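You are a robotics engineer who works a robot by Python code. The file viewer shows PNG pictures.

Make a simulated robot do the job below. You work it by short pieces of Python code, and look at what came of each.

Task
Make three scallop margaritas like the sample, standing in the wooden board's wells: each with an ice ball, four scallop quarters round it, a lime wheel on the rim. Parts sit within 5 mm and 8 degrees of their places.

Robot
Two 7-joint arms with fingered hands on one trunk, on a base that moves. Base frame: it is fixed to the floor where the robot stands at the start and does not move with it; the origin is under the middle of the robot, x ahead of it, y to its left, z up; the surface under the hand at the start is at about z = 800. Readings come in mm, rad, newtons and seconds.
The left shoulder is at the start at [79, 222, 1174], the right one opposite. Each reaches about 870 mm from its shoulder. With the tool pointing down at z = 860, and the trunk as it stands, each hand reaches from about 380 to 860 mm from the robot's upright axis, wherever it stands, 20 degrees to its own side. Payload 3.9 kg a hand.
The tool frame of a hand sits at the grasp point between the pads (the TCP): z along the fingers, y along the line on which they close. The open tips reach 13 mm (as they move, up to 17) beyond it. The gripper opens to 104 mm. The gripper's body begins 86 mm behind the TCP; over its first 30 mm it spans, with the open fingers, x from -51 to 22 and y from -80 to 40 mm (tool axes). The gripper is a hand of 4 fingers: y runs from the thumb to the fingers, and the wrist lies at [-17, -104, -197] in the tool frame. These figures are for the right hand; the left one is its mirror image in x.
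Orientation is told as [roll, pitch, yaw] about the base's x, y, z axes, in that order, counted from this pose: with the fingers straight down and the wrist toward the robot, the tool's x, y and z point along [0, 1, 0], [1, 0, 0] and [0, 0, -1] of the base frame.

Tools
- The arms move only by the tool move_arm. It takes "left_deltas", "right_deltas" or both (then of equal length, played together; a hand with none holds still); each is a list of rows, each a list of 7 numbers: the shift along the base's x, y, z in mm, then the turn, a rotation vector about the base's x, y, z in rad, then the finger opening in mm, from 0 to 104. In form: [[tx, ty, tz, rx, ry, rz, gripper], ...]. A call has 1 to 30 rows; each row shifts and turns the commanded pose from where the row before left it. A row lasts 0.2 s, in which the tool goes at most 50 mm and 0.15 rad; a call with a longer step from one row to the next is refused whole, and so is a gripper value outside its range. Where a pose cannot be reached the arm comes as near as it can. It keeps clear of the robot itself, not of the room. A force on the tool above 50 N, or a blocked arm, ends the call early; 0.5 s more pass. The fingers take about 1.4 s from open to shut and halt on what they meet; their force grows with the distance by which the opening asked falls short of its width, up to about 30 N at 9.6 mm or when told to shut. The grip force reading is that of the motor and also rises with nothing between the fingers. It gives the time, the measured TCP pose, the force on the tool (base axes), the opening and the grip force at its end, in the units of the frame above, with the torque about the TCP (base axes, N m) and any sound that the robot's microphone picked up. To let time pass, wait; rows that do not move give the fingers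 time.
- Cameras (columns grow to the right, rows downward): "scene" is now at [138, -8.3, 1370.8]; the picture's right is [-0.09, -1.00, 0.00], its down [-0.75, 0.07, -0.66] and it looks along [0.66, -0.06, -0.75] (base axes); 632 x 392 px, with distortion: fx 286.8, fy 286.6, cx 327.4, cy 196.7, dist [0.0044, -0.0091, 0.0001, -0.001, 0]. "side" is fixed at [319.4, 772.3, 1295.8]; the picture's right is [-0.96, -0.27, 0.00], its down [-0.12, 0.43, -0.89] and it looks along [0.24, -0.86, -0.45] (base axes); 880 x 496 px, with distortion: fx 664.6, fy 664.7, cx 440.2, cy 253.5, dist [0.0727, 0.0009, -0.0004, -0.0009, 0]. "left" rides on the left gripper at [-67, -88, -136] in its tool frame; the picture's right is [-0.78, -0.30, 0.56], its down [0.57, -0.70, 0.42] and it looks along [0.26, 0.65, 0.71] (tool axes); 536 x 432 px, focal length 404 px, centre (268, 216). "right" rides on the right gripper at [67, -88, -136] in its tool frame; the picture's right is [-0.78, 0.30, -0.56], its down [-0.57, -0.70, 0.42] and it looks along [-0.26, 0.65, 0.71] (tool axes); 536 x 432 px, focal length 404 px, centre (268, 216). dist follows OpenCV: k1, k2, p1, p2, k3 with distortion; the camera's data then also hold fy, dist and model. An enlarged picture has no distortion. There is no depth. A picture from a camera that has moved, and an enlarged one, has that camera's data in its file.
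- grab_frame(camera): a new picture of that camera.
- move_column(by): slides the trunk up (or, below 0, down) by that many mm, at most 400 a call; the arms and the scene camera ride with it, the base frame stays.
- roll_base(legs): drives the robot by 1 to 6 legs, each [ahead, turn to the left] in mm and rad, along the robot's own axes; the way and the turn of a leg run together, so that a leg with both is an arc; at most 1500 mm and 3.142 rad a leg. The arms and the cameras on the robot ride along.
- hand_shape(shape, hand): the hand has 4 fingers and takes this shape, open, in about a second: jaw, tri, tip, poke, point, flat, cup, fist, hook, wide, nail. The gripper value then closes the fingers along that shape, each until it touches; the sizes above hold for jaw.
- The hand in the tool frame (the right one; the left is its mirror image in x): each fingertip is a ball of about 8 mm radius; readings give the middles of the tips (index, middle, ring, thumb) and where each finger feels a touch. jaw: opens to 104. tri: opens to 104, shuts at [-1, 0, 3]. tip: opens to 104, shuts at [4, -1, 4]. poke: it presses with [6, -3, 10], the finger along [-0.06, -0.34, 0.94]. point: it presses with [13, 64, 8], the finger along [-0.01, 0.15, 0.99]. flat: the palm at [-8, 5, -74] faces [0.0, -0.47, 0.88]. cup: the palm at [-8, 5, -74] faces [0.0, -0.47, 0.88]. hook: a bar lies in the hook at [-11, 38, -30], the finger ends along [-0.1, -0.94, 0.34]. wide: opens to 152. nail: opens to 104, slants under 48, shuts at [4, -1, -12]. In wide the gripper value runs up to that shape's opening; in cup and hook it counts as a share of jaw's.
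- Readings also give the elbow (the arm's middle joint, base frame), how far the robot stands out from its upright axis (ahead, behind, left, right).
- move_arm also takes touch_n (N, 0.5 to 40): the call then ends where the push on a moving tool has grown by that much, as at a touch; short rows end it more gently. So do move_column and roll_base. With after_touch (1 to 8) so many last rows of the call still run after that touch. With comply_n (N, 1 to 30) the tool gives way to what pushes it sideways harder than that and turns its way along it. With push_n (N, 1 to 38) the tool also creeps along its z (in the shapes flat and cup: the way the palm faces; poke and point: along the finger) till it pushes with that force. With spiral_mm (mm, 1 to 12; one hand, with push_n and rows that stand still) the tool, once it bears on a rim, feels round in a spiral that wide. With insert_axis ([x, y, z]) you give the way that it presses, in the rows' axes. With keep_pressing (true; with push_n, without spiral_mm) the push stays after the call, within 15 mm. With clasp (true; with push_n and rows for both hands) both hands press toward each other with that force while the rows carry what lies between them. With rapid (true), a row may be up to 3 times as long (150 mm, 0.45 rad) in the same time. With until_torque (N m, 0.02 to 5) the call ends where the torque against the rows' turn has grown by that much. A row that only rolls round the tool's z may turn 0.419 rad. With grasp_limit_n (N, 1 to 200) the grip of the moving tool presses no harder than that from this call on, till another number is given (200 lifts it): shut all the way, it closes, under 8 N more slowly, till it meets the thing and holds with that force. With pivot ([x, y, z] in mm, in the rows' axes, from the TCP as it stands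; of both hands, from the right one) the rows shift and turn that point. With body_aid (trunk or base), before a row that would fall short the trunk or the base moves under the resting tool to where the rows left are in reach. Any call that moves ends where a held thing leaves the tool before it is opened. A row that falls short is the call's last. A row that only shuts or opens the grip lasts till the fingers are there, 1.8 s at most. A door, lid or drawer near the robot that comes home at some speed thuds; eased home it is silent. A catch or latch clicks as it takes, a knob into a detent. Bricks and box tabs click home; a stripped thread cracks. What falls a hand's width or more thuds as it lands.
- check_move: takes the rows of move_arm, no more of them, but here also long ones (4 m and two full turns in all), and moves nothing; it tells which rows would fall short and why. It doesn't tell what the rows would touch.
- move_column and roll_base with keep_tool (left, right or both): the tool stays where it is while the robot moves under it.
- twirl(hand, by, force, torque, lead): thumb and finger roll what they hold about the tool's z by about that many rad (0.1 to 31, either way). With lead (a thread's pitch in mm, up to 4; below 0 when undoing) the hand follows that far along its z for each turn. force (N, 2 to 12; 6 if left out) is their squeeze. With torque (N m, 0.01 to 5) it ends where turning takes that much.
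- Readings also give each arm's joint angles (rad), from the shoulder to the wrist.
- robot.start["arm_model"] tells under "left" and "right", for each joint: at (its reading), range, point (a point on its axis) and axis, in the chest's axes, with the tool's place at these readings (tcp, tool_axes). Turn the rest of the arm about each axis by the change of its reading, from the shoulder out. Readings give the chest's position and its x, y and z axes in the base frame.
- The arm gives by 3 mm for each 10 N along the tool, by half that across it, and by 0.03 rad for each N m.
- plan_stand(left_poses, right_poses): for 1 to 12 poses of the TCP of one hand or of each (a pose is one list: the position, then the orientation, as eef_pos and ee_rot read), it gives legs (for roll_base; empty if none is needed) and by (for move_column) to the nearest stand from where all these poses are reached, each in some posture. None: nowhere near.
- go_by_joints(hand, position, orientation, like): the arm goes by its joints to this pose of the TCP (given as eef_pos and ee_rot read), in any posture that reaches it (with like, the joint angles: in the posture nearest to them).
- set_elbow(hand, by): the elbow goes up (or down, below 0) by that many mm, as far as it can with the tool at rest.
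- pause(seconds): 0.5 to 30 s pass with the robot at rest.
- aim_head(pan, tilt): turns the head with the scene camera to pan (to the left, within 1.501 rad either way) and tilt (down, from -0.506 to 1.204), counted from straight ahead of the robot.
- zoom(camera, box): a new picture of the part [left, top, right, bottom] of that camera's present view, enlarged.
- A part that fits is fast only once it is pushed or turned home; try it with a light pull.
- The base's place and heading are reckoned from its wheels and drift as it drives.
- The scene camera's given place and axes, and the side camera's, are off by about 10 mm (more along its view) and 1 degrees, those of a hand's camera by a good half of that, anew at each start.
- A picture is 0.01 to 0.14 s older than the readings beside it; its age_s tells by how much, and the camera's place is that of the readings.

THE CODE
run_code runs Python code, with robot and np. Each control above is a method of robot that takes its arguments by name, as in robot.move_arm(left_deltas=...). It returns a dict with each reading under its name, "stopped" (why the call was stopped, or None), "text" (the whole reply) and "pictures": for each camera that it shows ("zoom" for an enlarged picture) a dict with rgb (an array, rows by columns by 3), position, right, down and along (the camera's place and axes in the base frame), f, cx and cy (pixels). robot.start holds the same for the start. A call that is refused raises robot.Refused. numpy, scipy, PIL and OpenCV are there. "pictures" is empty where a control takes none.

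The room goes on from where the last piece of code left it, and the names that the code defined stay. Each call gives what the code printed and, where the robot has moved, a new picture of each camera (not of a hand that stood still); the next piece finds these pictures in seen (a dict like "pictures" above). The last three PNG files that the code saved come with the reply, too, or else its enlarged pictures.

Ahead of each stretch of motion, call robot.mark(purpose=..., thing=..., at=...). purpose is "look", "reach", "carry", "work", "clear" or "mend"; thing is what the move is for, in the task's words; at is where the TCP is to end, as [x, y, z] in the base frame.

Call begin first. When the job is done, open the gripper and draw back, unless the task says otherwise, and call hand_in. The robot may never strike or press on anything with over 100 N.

Request:
begin()

```text
The code runs in /workdir/runs/start0.
t: 0.0
left_eef_pos: [536.0, 282.2, 1067.0]
left_ee_rot: [-0.001, 0.0, 0.001]
left_force: [0.0, -0.2, 0.0]
left_wrist_torque: [-0.03, -0.02, 0.01]
left_grip_width: 103.5
left_grip_force: 0.0
left_shape: jaw
left_fingertips: [[-12.8, 59.2, 2.9], [11.2, 59.4, 3.6], [35.2, 60.2, -0.7], [-0.4, -59.6, 0.9]]
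left_joint angles: [0.445, 0.908, -0.038, 2.243, 0.838, -1.784, 0.653]
left_elbow: [209.5, 438.4, 1030.7]
right_eef_pos: [543.3, -134.3, 1124.6]
right_ee_rot: [0.001, 0.001, 0.001]
right_force: [-0.2, -0.2, 0.1]
right_wrist_torque: [0.02, 0.0, -0.02]
right_grip_width: 103.5
right_grip_force: 0.1
right_shape: jaw
right_fingertips: [[12.5, 59.1, 2.8], [-11.0, 60.3, 4.1], [-35.2, 59.5, 0.5], [-0.4, -59.9, 0.8]]
right_joint angles: [1.143, 1.11, -0.548, 1.883, -1.998, 1.672, -2.304]
right_elbow: [292.0, -429.5, 1179.1]
trunk travel left (down, up): [-625.0, 315.0]
robot x, y, heading: [-0.7, 0.5, 0.001]
stands out: [621.0, 235.0, 519.0, 507.0]
chest position: [-0.3, -0.2, 1171.4]
chest axes: [[1.0, 0.0, -0.0002], [0.0, 1.0, 0.0], [0.0002, 0.0, 1.0]]
head pan, tilt: [-0.093, 0.852]
at 0 s; pictures: scene, right, left, side
```

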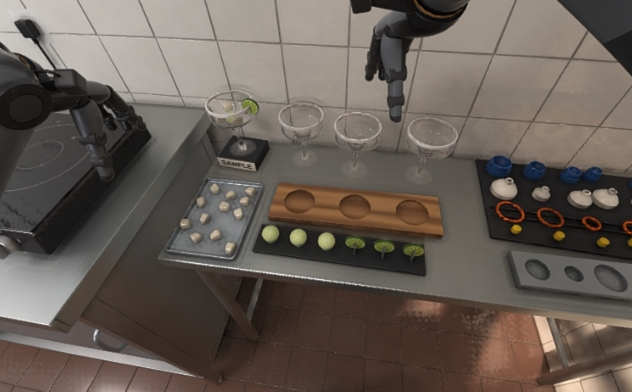

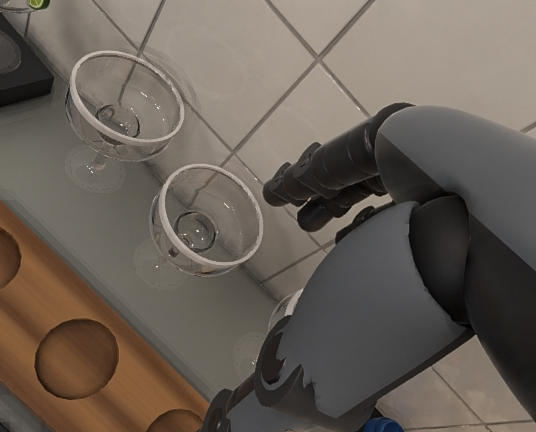

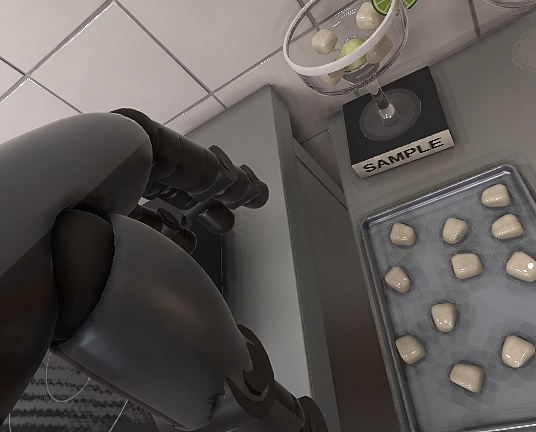

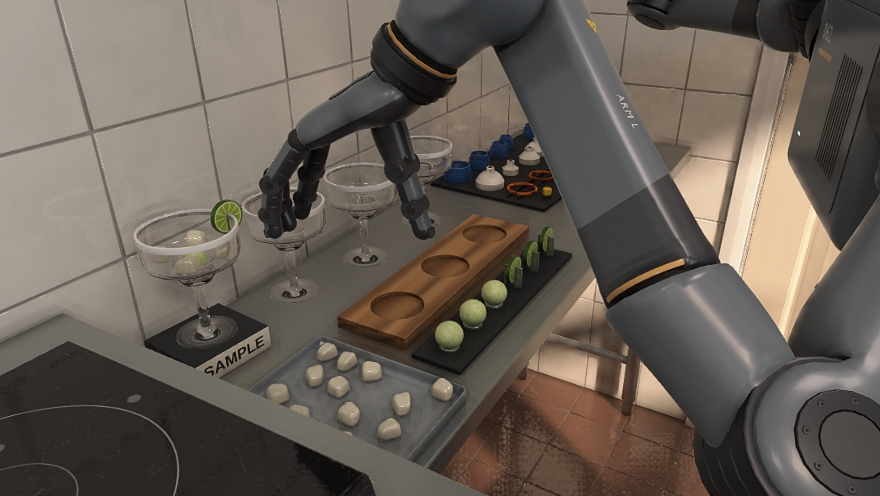

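```python
import numpy as np, cv2, json, os
from PIL import Image
print(os.getcwd(), os.listdir('.'))
print(robot.start.keys())
for k,v in robot.start['pictures'].items():
    print(k,{a:(b if a!='rgb' else b.shape) for a,b in v.items()})
print(robot.start['arm_model'])
Z={}
def zoom(cam,box,name):
    r=robot.zoom(camera=cam,box=box)
    p=r['pictures']['zoom']; Z[name]=p
    Image.fromarray(p['rgb']).save(name+'.png')
    print(name,{a:(b if a!='rgb' else b.shape) for a,b in p.items()})
    return p
zoom('scene',[190,80,290,180],'s_sample')
zoom('side',[120,180,280,380],'d_sample')
zoom('left',[270,0,450,180],'l_sample')
```

```text
/workdir/runs/start0 ['now.json', '.link', '.new', '.mark', '.shown', 'printed.txt', 'pics']
dict_keys(['stopped', 'text', 't', 'left_eef_pos', 'left_ee_rot', 'left_force', 'left_wrist_torque', 'left_grip_width', 'left_grip_force', 'left_shape', 'left_fingertips', 'left_joint angles', 'left_elbow', 'right_eef_pos', 'right_ee_rot', 'right_force', 'right_wrist_torque', 'right_grip_width', 'right_grip_force', 'right_shape', 'right_fingertips', 'right_joint angles', 'right_elbow', 'trunk travel left (down, up)', 'robot x, y, heading', 'stands out', 'chest position', 'chest axes', 'head pan, tilt', 'pictures', 'arm_model'])
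scene {'position': array([ 138. ,   -8.3, 1370.8]), 'right': array([-0.0924, -0.9957,  0.    ]), 'down': array([-0.7488,  0.0695, -0.6591]), 'along': array([ 0.6563, -0.0609, -0.7521]), 'f': 286.8, 'cx': 327.4, 'cy': 196.7, 'fy': 286.6, 'dist': array([ 0.0044, -0.0091,  0.0001, -0.001 ,  0.    ]), 'model': 'radial', 'age_s': 0.026, 'rgb': (392, 632, 3)}
right {'position': array([ 454.8,  -68.7, 1259.9]), 'right': array([ 0.2979, -0.7758,  0.5562]), 'down': array([-0.7002, -0.5736, -0.425 ]), 'along': array([ 0.6488, -0.2628, -0.7141]), 'f': 403.5, 'cx': 268.0, 'cy': 216.0, 'age_s': 0.047, 'rgb': (432, 536, 3)}
left {'position': array([ 447.5,  216. , 1203.7]), 'right': array([-0.2973, -0.7761, -0.5563]), 'down': array([-0.7024,  0.5724, -0.4231]), 'along': array([ 0.6468,  0.2648, -0.7152]), 'f': 403.5, 'cx': 268.0, 'cy': 216.0, 'age_s': 0.043, 'rgb': (432, 536, 3)}
side {'position': array([ 319.4,  772.3, 1295.8]), 'right': array([-0.9642, -0.2653,  0.    ]), 'down': array([-0.1192,  0.4333, -0.8934]), 'along': array([ 0.237 , -0.8613, -0.4494]), 'f': 664.6, 'cx': 440.2, 'cy': 253.5, 'fy': 664.7, 'dist': array([ 0.0727,  0.0009, -0.0004, -0.0009,  0.    ]), 'model': 'radial', 'age_s': 0.086, 'rgb': (496, 880, 3)}
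{'left': {'at': [0.44576, 0.9067, -0.03822, 2.24222, 0.83706, -1.7839, 0.6531], 'range': [[-1.15192, 2.96706], [-0.40143, 2.56563], [-2.56563, 2.56563], [0.03491, 2.51327], [-2.86234, 2.86234], [-2.00713, 2.00713], [-3.00197, 3.00197]], 'point': [[69.8, 153.5, 0.1], [78.6, 222.4, 2.0], [109.4, 288.7, -44.8], [208.2, 438.8, -142.6], [287.1, 389.0, -78.7], [431.2, 300.3, 91.2], [464.3, 300.3, 47.3]], 'axis': [[0.0001, -0.9553, -0.2955], [0.9022, -0.1274, 0.412], [-0.3542, -0.7638, 0.5395], [0.2114, -0.6274, -0.7494], [-0.4928, 0.5938, -0.6361], [-0.4853, -0.7943, -0.3655], [-0.6017, 0.0001, 0.7988]], 'slides': [False, False, False, False, False, False, False], 'tcp': [535.6, 283.5, -105.3], 'tool_axes': [[-0.0001, 1.0, -0.0002], [1.0, 0.0001, -0.0002], [-0.0002, -0.0002, -1.0]]}, 'right': {'at': [1.14337, 1.1102, -0.54838, 1.88356, -1.99875, 1.6715, -2.30314], 'range': [[-1.15192, 2.96706], [-0.40143, 2.56563], [-2.56563, 2.56563], [0.03491, 2.51327], [-2.86234, 2.86234], [-2.00713, 2.00713], [-3.00197, 3.00197]], 'point': [[69.8, -153.6, 0.1], [88.5, -219.5, 11.6], [142.9, -286.9, 6.5], [290.7, -428.4, 9.1], [366.1, -364.9, 64.3], [438.6, -152.2, 148.2], [471.7, -152.2, 104.3]], 'axis': [[-0.0001, -0.9553, 0.2955], [-0.4143, -0.2689, -0.8695], [0.6273, -0.7765, -0.0588], [-0.3467, -0.346, 0.8718], [0.4705, 0.7399, 0.4808], [-0.5944, 0.6684, -0.4471], [0.6016, 0.0006, -0.7988]], 'slides': [False, False, False, False, False, False, False], 'tcp': [543.0, -135.3, -48.4], 'tool_axes': [[-0.0006, 1.0, 0.0004], [1.0, 0.0006, -0.0003], [-0.0003, 0.0004, -1.0]]}}
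s_sample {'position': array([ 138. ,   -8.3, 1370.8]), 'right': array([-0.0924, -0.9957,  0.    ]), 'down': array([-0.7488,  0.0695, -0.6591]), 'along': array([ 0.6563, -0.0609, -0.7521]), 'f': 1117.4, 'cx': 655.8, 'cy': 454.4, 'age_s': 0.026, 'rgb': (389, 632, 3)}
d_sample {'position': array([ 319.4,  772.3, 1295.8]), 'right': array([-0.9642, -0.2653,  0.    ]), 'down': array([-0.1192,  0.4333, -0.8934]), 'along': array([ 0.237 , -0.8613, -0.4494]), 'f': 1663.9, 'cx': 1032.8, 'cy': 182.8, 'age_s': 0.086, 'rgb': (497, 880, 3)}
l_sample {'position': array([ 447.5,  216. , 1203.7]), 'right': array([-0.2973, -0.7761, -0.5563]), 'down': array([-0.7024,  0.5724, -0.4231]), 'along': array([ 0.6468,  0.2648, -0.7152]), 'f': 968.4, 'cx': 47.2, 'cy': 518.4, 'age_s': 0.043, 'rgb': (432, 536, 3)}
at 0 s; pictures: s_sample.png, d_sample.png, l_sample.png
```

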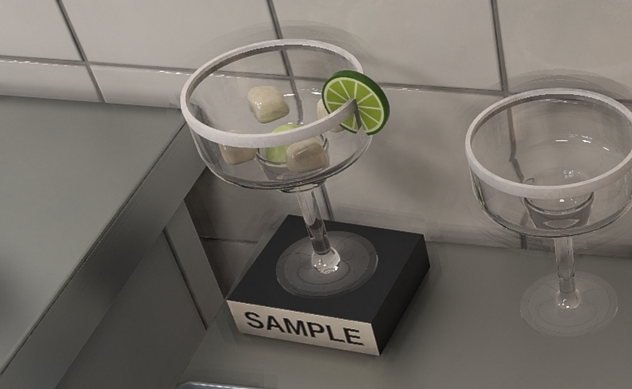

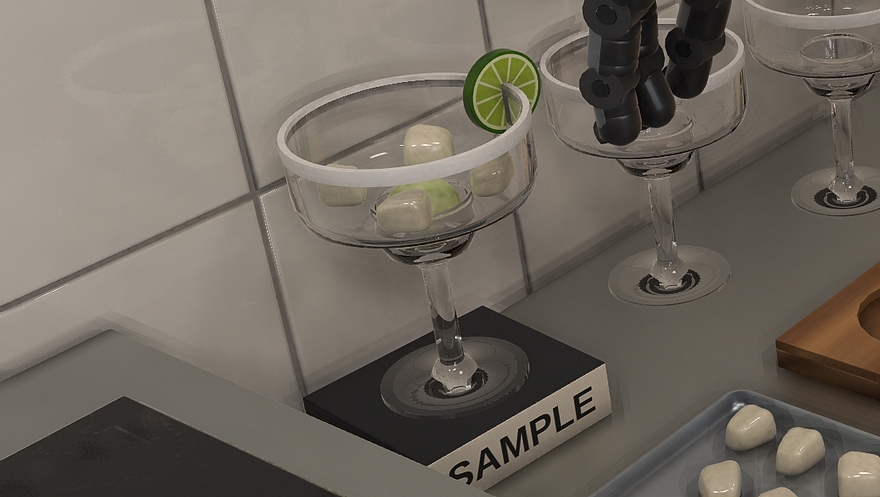

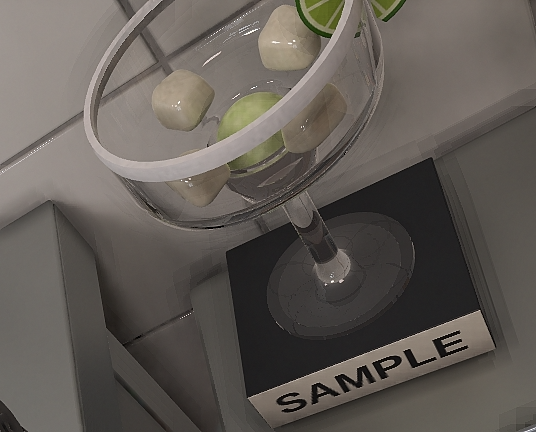

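```python
zoom('scene',[245,170,445,290],'s_board')
zoom('side',[420,210,590,380],'d_slate')
zoom('scene',[335,222,435,284],'s_limes')
```

```text
s_board {'position': array([ 138. ,   -8.3, 1370.8]), 'right': array([-0.0924, -0.9957,  0.    ]), 'down': array([-0.7488,  0.0695, -0.6591]), 'along': array([ 0.6563, -0.0609, -0.7521]), 'f': 906.3, 'cx': 260.0, 'cy': 89.4, 'age_s': 0.026, 'rgb': (389, 632, 3)}
d_slate {'position': array([ 319.4,  772.3, 1295.8]), 'right': array([-0.9642, -0.2653,  0.    ]), 'down': array([-0.1192,  0.4333, -0.8934]), 'along': array([ 0.237 , -0.8613, -0.4494]), 'f': 1948.5, 'cx': 250.5, 'cy': 127.4, 'age_s': 0.086, 'rgb': (497, 880, 3)}
s_limes {'position': array([ 138. ,   -8.3, 1370.8]), 'right': array([-0.0924, -0.9957,  0.    ]), 'down': array([-0.7488,  0.0695, -0.6591]), 'along': array([ 0.6563, -0.0609, -0.7521]), 'f': 1798.2, 'cx': -45.6, 'cy': -158.7, 'age_s': 0.026, 'rgb': (389, 632, 3)}
at 0 s; pictures: s_board.png, d_slate.png, s_limes.png
```

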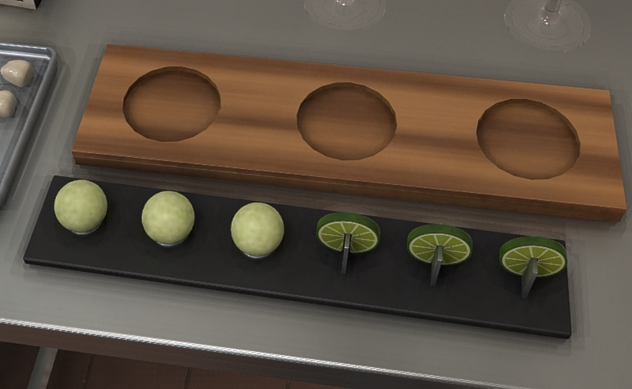

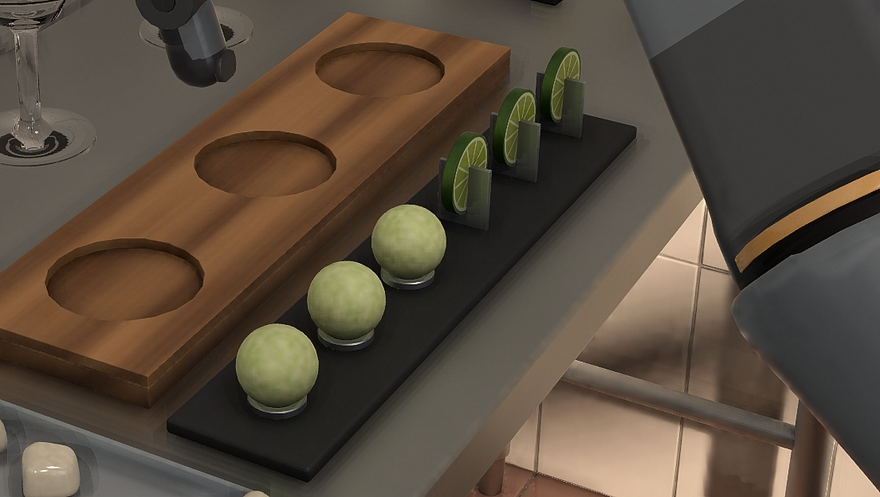

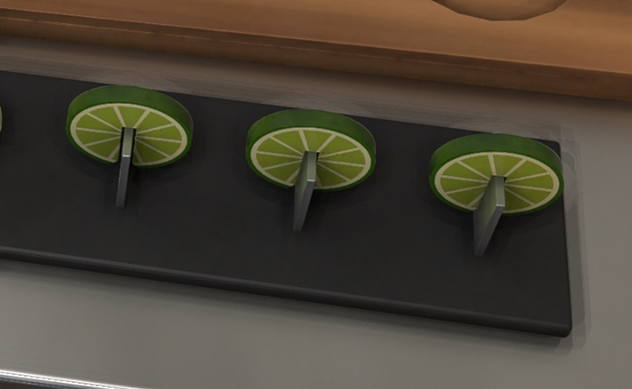

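```python
zoom('scene',[155,170,285,270],'s_tray')
zoom('side',[490,215,570,300],'d_limes')
zoom('scene',[270,90,470,200],'s_glasses')
```

```text
s_tray {'position': array([ 138. ,   -8.3, 1370.8]), 'right': array([-0.0924, -0.9957,  0.    ]), 'down': array([-0.7488,  0.0695, -0.6591]), 'along': array([ 0.6563, -0.0609, -0.7521]), 'f': 1116.5, 'cx': 733.1, 'cy': 104.0, 'age_s': 0.026, 'rgb': (389, 632, 3)}
d_limes {'position': array([ 319.4,  772.3, 1295.8]), 'right': array([-0.9642, -0.2653,  0.    ]), 'down': array([-0.1192,  0.4333, -0.8934]), 'along': array([ 0.237 , -0.8613, -0.4494]), 'f': 3893.4, 'cx': -85.2, 'cy': 225.2, 'age_s': 0.086, 'rgb': (497, 880, 3)}
s_glasses {'position': array([ 138. ,   -8.3, 1370.8]), 'right': array([-0.0924, -0.9957,  0.    ]), 'down': array([-0.7488,  0.0695, -0.6591]), 'along': array([ 0.6563, -0.0609, -0.7521]), 'f': 905.6, 'cx': 181.0, 'cy': 358.0, 'age_s': 0.026, 'rgb': (389, 632, 3)}
at 0 s; pictures: s_tray.png, d_limes.png, s_glasses.png
```

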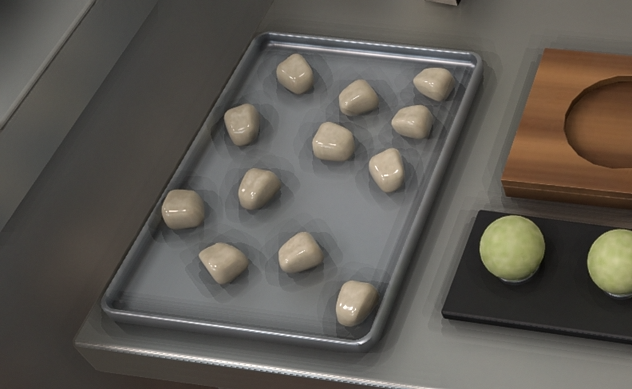

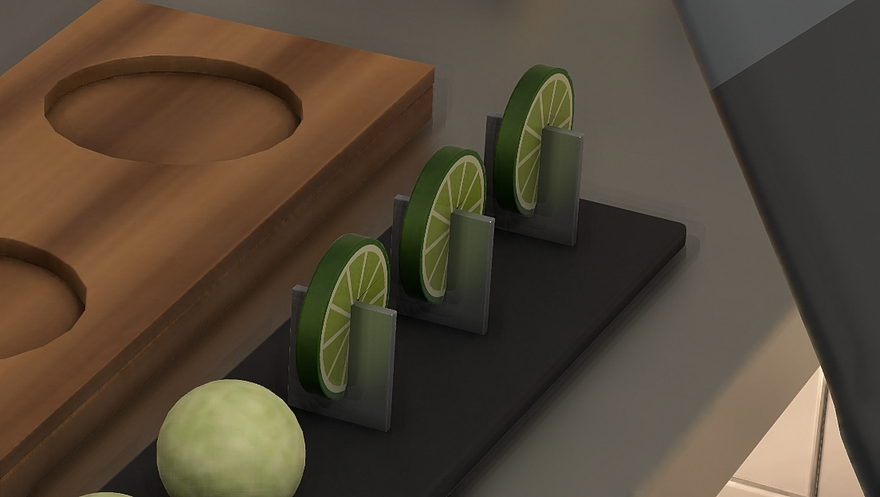

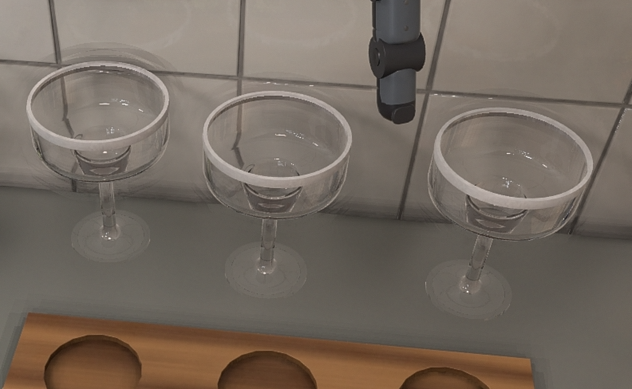

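```python
import pickle, time
from scipy.spatial.transform import Rotation as Rot
from scipy.optimize import least_squares
np.set_printoptions(precision=2,suppress=True,linewidth=160)
SZ={'scene':(632,392),'side':(880,496),'left':(536,432),'right':(536,432)}
M={}
def mosaic(cam,box,name,s=5.0):
    W,H=SZ[cam]
    tw,th=W/s,H/s
    l,t,r,b=box
    nx=max(1,int(np.ceil((r-l-tw)/(tw*0.85)))+1); ny=max(1,int(np.ceil((b-t-th)/(th*0.85)))+1)
    xs=np.linspace(l,r-tw,nx) if r-l>tw else [np.clip((l+r-tw)/2,0,W-tw)]
    ys=np.linspace(t,b-th,ny) if b-t>th else [np.clip((t+b-th)/2,0,H-th)]
    tiles=[]
    for y in ys:
        for x in xs:
            tiles.append(robot.zoom(camera=cam,box=[float(x),float(y),float(x+tw),float(y+th)])['pictures']['zoom'])
    f=np.median([p['f'] for p in tiles])
    lo=np.min([[(0-p['cx'])/p['f'],(0-p['cy'])/p['f']] for p in tiles],0)*f
    hi=np.max([[(p['rgb'].shape[1]-p['cx'])/p['f'],(p['rgb'].shape[0]-p['cy'])/p['f']] for p in tiles],0)*f
    cx,cy=-np.floor(lo); w,h=(np.ceil(hi)-np.floor(lo)).astype(int)
    acc=np.zeros((h,w,3),np.float32); wt=np.zeros((h,w),np.float32)
    for p in tiles:
        k=f/p['f']; A=np.array([[k,0,cx-k*p['cx']],[0,k,cy-k*p['cy']]])
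        im=p['rgb'].astype(np.float32); hh,ww=im.shape[:2]
        m=np.minimum.outer(np.minimum(np.arange(hh)+1,hh-np.arange(hh)),np.minimum(np.arange(ww)+1,ww-np.arange(ww))).astype(np.float32)
        mm=cv2.warpAffine(m,A,(w,h),flags=cv2.INTER_LINEAR)
        acc+=cv2.warpAffine(im,A,(w,h),flags=cv2.INTER_CUBIC,borderMode=cv2.BORDER_REPLICATE)*mm[...,None]; wt+=mm
    out=dict(tiles[0]); out.update(rgb=np.clip(acc/np.maximum(wt,1e-6)[...,None],0,255).astype(np.uint8),f=f,cx=cx,cy=cy,cam=cam)
    M[name]=out
    os.makedirs('m',exist_ok=True)
    Image.fromarray(out['rgb']).save('m/'+name+'.jpg',quality=95)
    print(name,out['rgb'].shape,len(tiles),f,cx,cy)
    return out
t0=time.time()
mosaic('scene',[150,70,480,300],'S0',6)
mosaic('side',[110,110,600,470],'D0',5)
mosaic('left',[270,0,536,432],'L0',4)
mosaic('right',[0,0,330,432],'R0',4)
print(time.time()-t0)
print(os.listdir('pics')[:10])
```

```text
S0 (1374, 1973, 3) 16 1709.5 1059.0 757.0
D0 (1801, 2439, 3) 20 3338.5 1638.0 719.0
L0 (1728, 1064, 3) 15 1613.9 -8.0 864.0
R0 (1728, 1320, 3) 15 1613.9 1072.0 864.0
76.47534966468811
['011_zoom.png', '001_scene.png', '050_zoom.json', '075_zoom.png', '021_zoom.png', '001_right.png', '066_zoom.json', '007_zoom.json', '031_zoom.json', '024_zoom.json']
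at 0 s; pictures: 074_zoom.png, 075_zoom.png, 076_zoom.png
```

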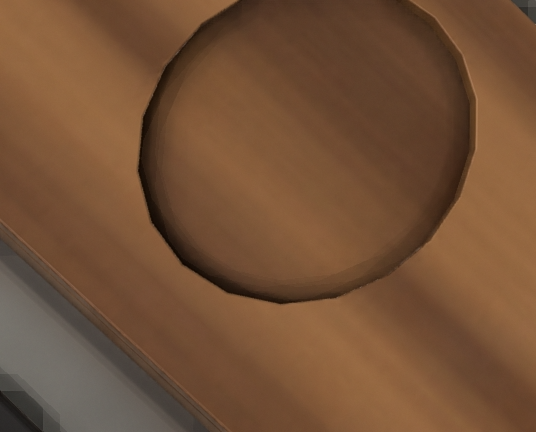

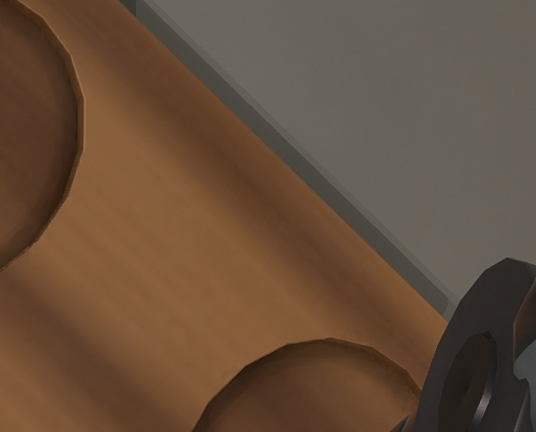

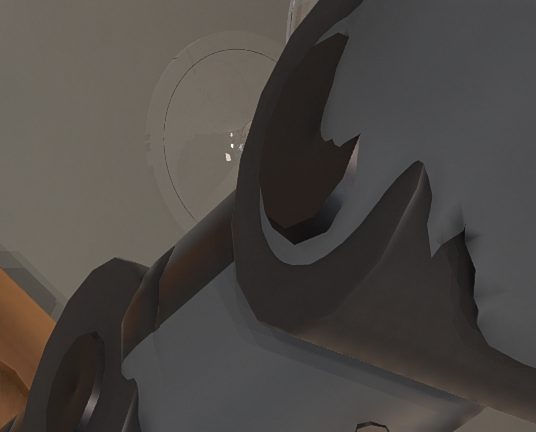

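View /workdir/runs/start0/m/S0.jpg

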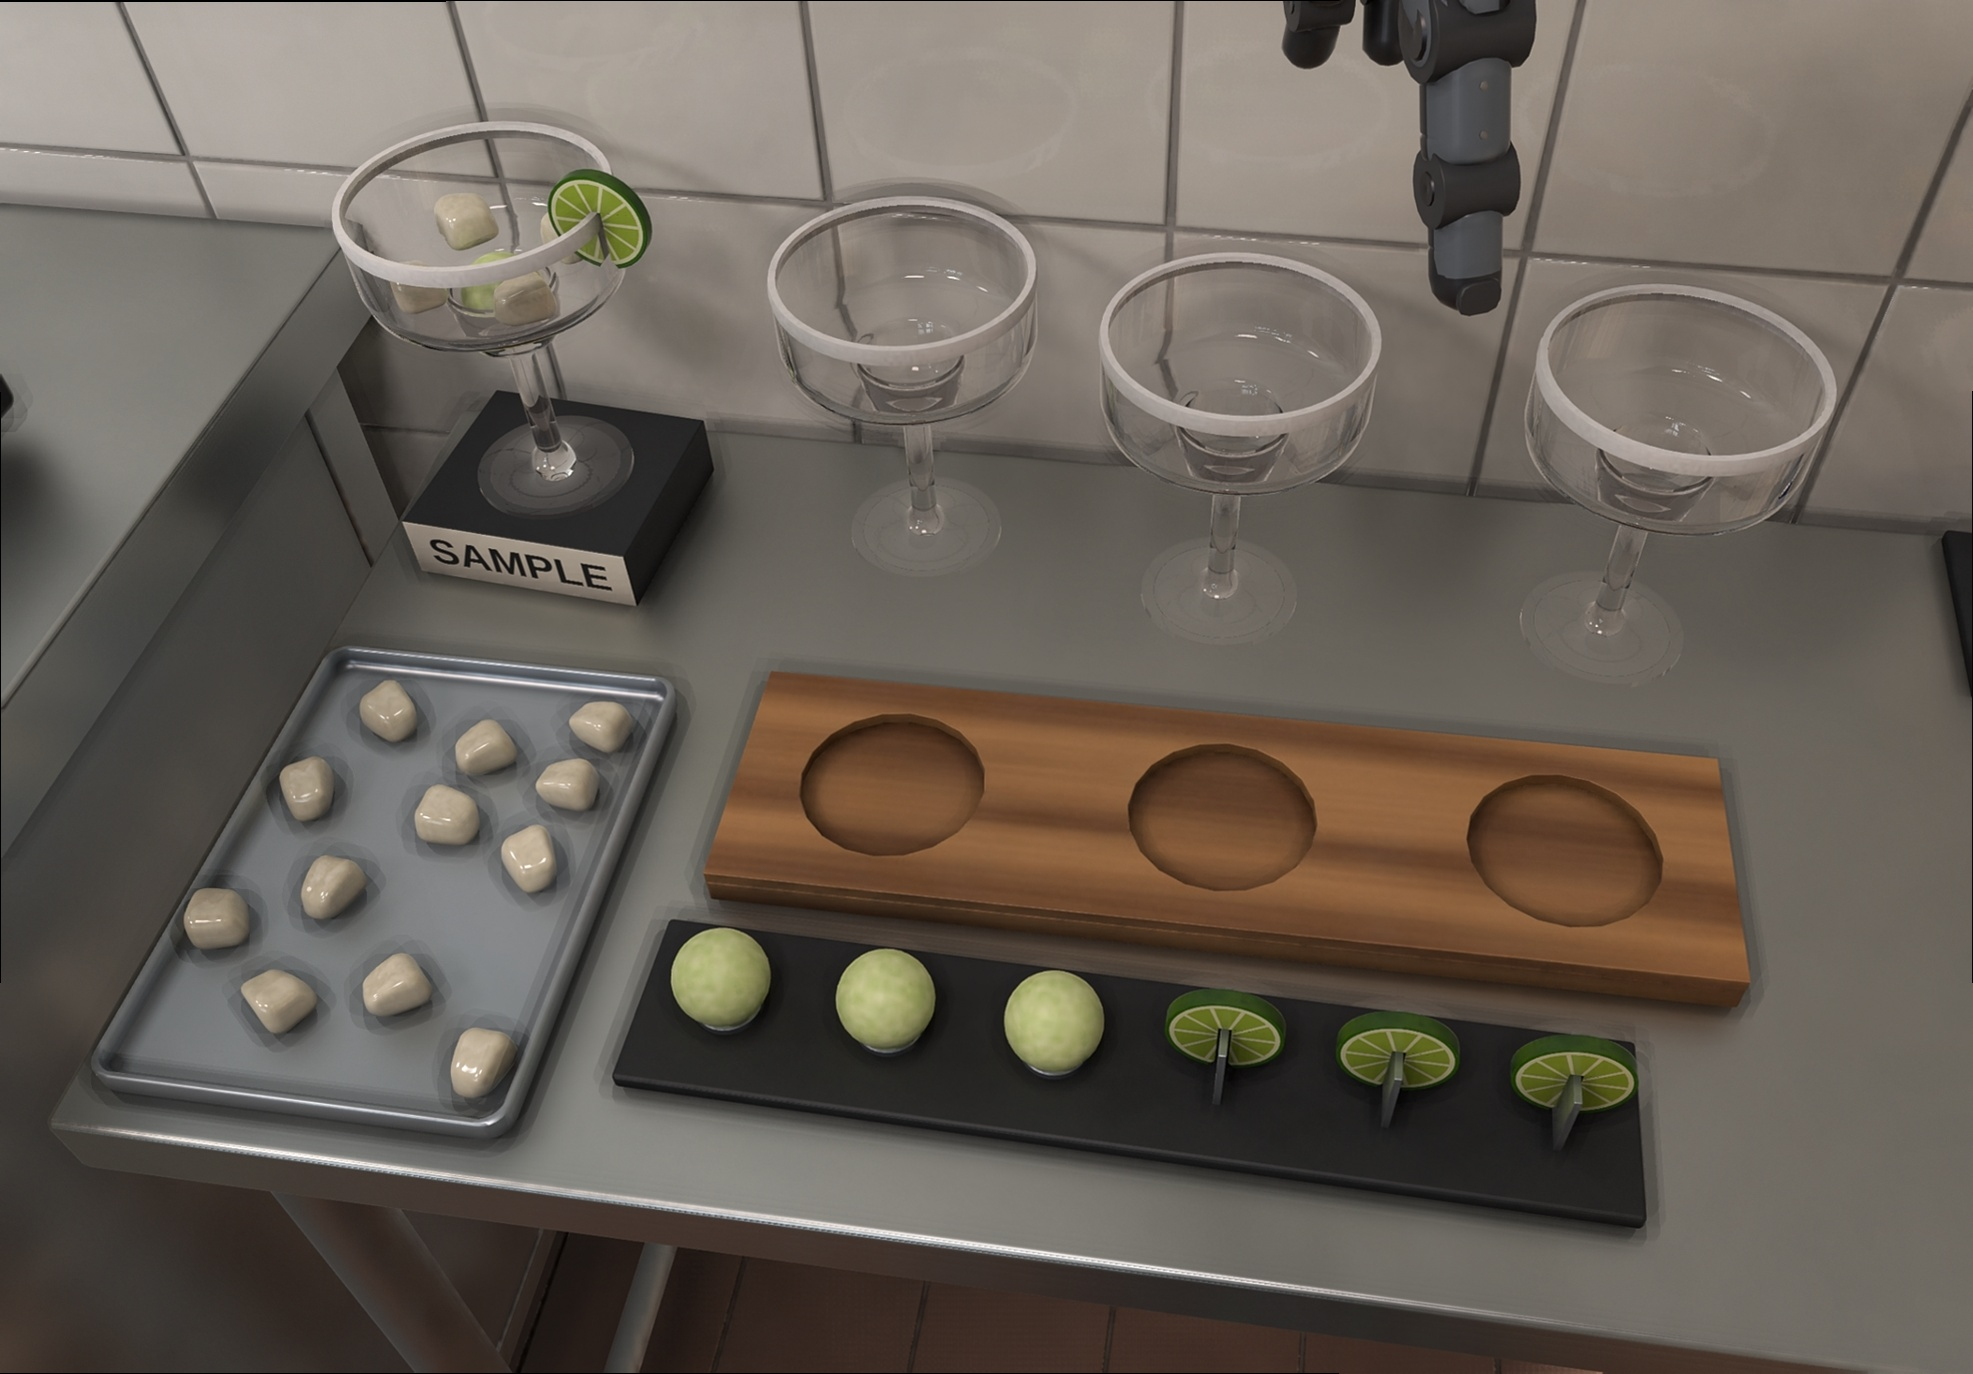

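View /workdir/runs/start0/m/D0.jpg

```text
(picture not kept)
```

View /workdir/runs/start0/m/L0.jpg

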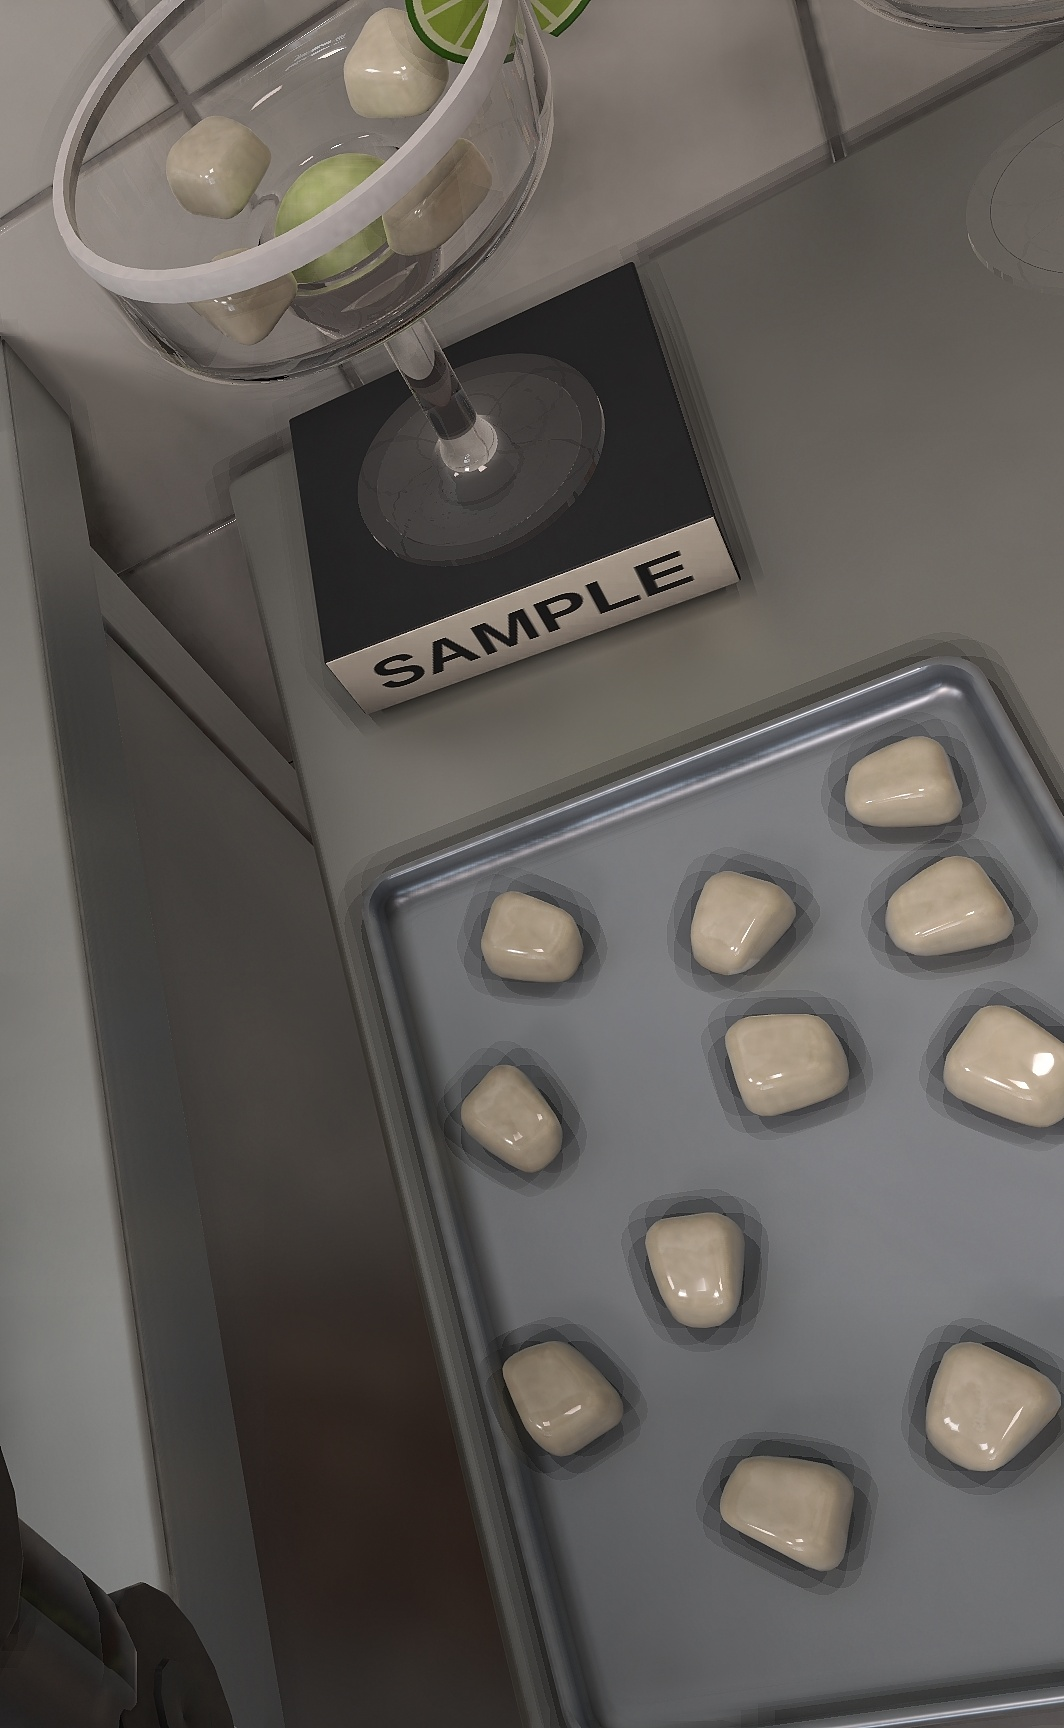

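View /workdir/runs/start0/m/R0.jpg

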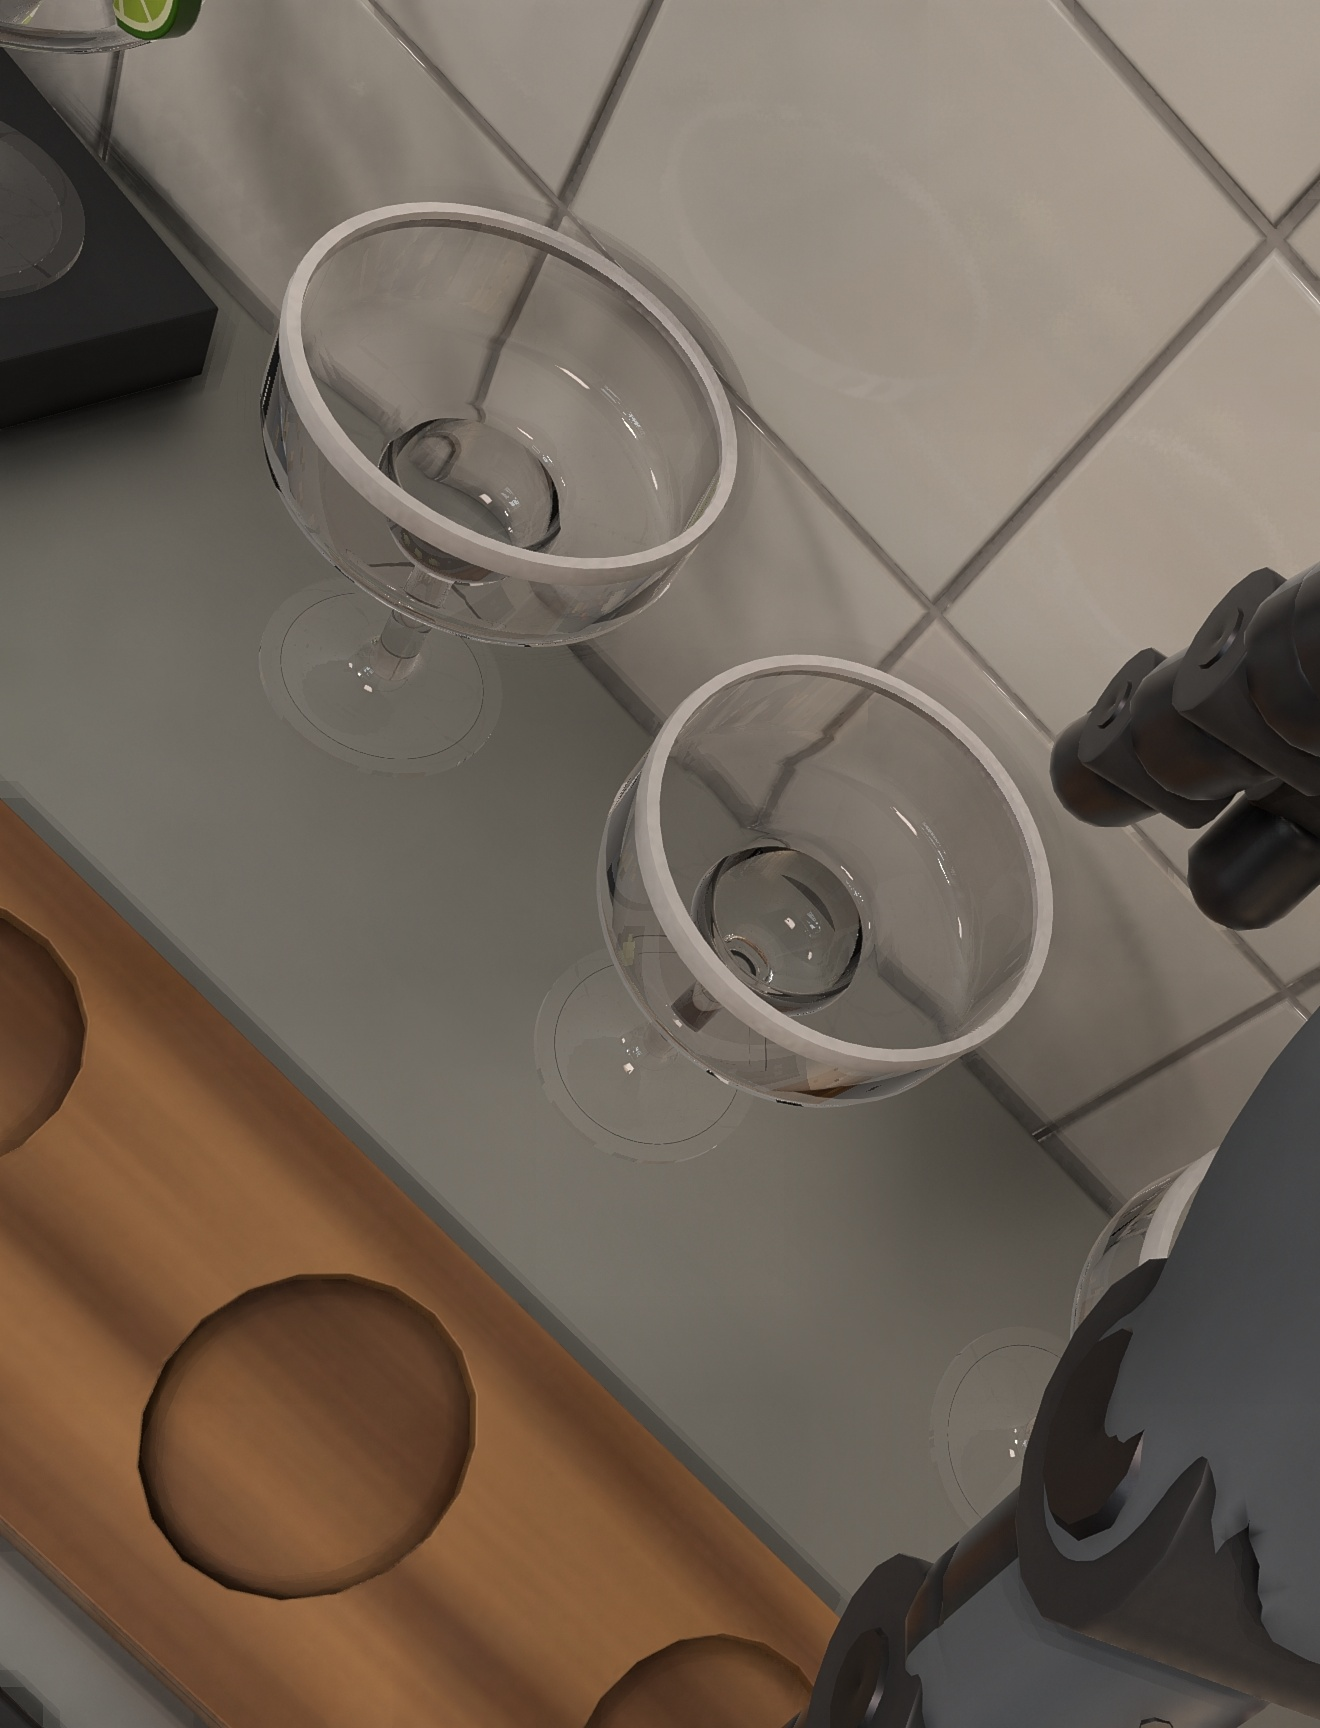

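```python
lib=r'''
import numpy as np, cv2, os, pickle
from PIL import Image
from scipy.spatial.transform import Rotation as Rot
from scipy.optimize import least_squares
from scipy import ndimage as ndi
CORR={k:np.zeros(6) for k in ['scene','side','left','right']}
def pose(v,corr=None):
    R=np.array([v['right'],v['down'],v['along']],float).T
    U,_,Vt=np.linalg.svd(R); R=U@Vt
    c=(CORR[v['cam']] if corr is None else corr)
    if corr is None and 'dv' in v: c=c+v['dv']
    return np.array(v['position'],float)+R@c[:3], R@Rot.from_rotvec(c[3:]).as_matrix()
def proj(v,P,corr=None):
    t,R=pose(v,corr); q=(np.asarray(P,float)-t)@R
    return np.stack([v['cx']+v['f']*q[...,0]/q[...,2],v['cy']+v['f']*q[...,1]/q[...,2]],-1)
def ray(v,uv,corr=None):
    t,R=pose(v,corr); uv=np.asarray(uv,float)
    d=np.stack([(uv[...,0]-v['cx'])/v['f'],(uv[...,1]-v['cy'])/v['f'],np.ones(uv.shape[:-1])],-1)@R.T
    return t,d/np.linalg.norm(d,axis=-1,keepdims=True)
def onz(v,uv,z,corr=None):
    t,d=ray(v,uv,corr); return t+d*((z-t[2])/d[...,2])[...,None]
def tri(obs):
    A=np.zeros((3,3));b=np.zeros(3)
    for v,uv in obs:
        t,d=ray(v,uv); Q=np.eye(3)-np.outer(d,d); A+=Q; b+=Q@t
    return np.linalg.solve(A,b)
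def crop(v,c,half,s):
    A=np.array([[s,0,-(c[0]-half)*s],[0,s,-(c[1]-half)*s]],float)
    return cv2.warpAffine(v['rgb'],A,(int(2*half*s),int(2*half*s)),flags=cv2.INTER_CUBIC)
def sheet(ims,n):
    h=max(i.shape[0] for i in ims); w=max(i.shape[1] for i in ims)
    out=np.zeros((((len(ims)+n-1)//n)*(h+2),n*(w+2),3),np.uint8)
    for k,i in enumerate(ims):
        y,x=(k//n)*(h+2),(k%n)*(w+2); out[y:y+i.shape[0],x:x+i.shape[1]]=i
    return out
def save(im,name='o'): Image.fromarray(im).save(name+'.png')
def circ(c,r,n=120,a0=0,a1=2*np.pi):
    a=np.linspace(a0,a1,n); return np.stack([c[0]+r*np.cos(a),c[1]+r*np.sin(a),c[2]+0*a],-1)
def overlay(v,box,curves=(),pts=(),s=1.0,gain=1.0):
    l,t,r,b=box
    A=np.array([[s,0,-l*s],[0,s,-t*s]],float)
    im=cv2.warpAffine(v['rgb'],A,(int((r-l)*s),int((b-t)*s)),flags=cv2.INTER_CUBIC if s>=1 else cv2.INTER_LINEAR)
    if gain!=1: im=np.clip(im*float(gain),0,255).astype(np.uint8)
    cols=[(255,0,0),(0,255,255),(255,255,0),(255,0,255),(0,255,0),(80,80,255)]
    for k,C in enumerate(curves):
        C=np.asarray(C,float); uv=proj(v,C) if C.shape[-1]==3 else C
        uv=(uv-[l,t])*s
        for p in uv: cv2.circle(im,tuple(np.clip(np.round(p*16),-1e6,1e6).astype(int).tolist()),12,cols[k%6],-1,cv2.LINE_AA,4)
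    for p in pts:
        p=np.asarray(p,float); uv=proj(v,p) if len(p)==3 else p
        uv=np.round((uv-[l,t])*s).astype(int)
        cv2.drawMarker(im,tuple(uv.tolist()),(255,0,0),cv2.MARKER_CROSS,12,1)
    return im
'''
open('lib.py','w').write(lib); exec(lib)
k=2439/2237
OBS={}
def ob(view,d,sc=1.0):
    for n,uv in d.items(): OBS[(view,n)]=np.array(uv,float)*sc
ob('S0',dict(bBL=(771,672),bBR=(1718,759),bFR=(1749,982),bFL=(705,875),sBL=(497,391),sBR=(704,421),sFR=(625,557),sFL=(402,520),sFRb=(636,604),sFLb=(420,569),sBRb=(713,468),
   t1=(829,202),t2=(1169,229),t3=(1525,256),t0=(493,179)))
ob('D0',dict(bBL=(1029,950),bFL=(1341,1052),bBR=(1656,478),bFR=(1910,534),sBL=(160,1056),sBR=(490,885),sFR=(716,992),sFRb=(728,1084),t2=(1128,199),t0=(73,679)),k)
ob('L0',dict(sBL=(290,421),sBR=(633,262),sFR=(712,517),sFL=(326,663),sFRb=(739,580),sFLb=(367,713)))
ob('R0',dict(sBR=(217,308),sBRb=(200,374),t1=(562,207),t2=(936,609),t3=(1289,991)))
def checksheet(keys,half=16,s=5,n=10):
    ims=[]
    for (vn,pn) in keys:
        im=crop(M[vn],OBS[(vn,pn)],half,s); im=np.clip((im/255.)**0.7*255,0,255).astype(np.uint8)
        c=int(half*s); cv2.drawMarker(im,(c,c),(255,0,0),cv2.MARKER_CROSS,14,1)
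        cv2.putText(im,vn+' '+pn,(2,12),0,0.45,(0,255,255),1); ims.append(im)
    save(sheet(ims,n))
checksheet(list(OBS.keys()))
```

```text
at 0 s; pictures: o.png
```

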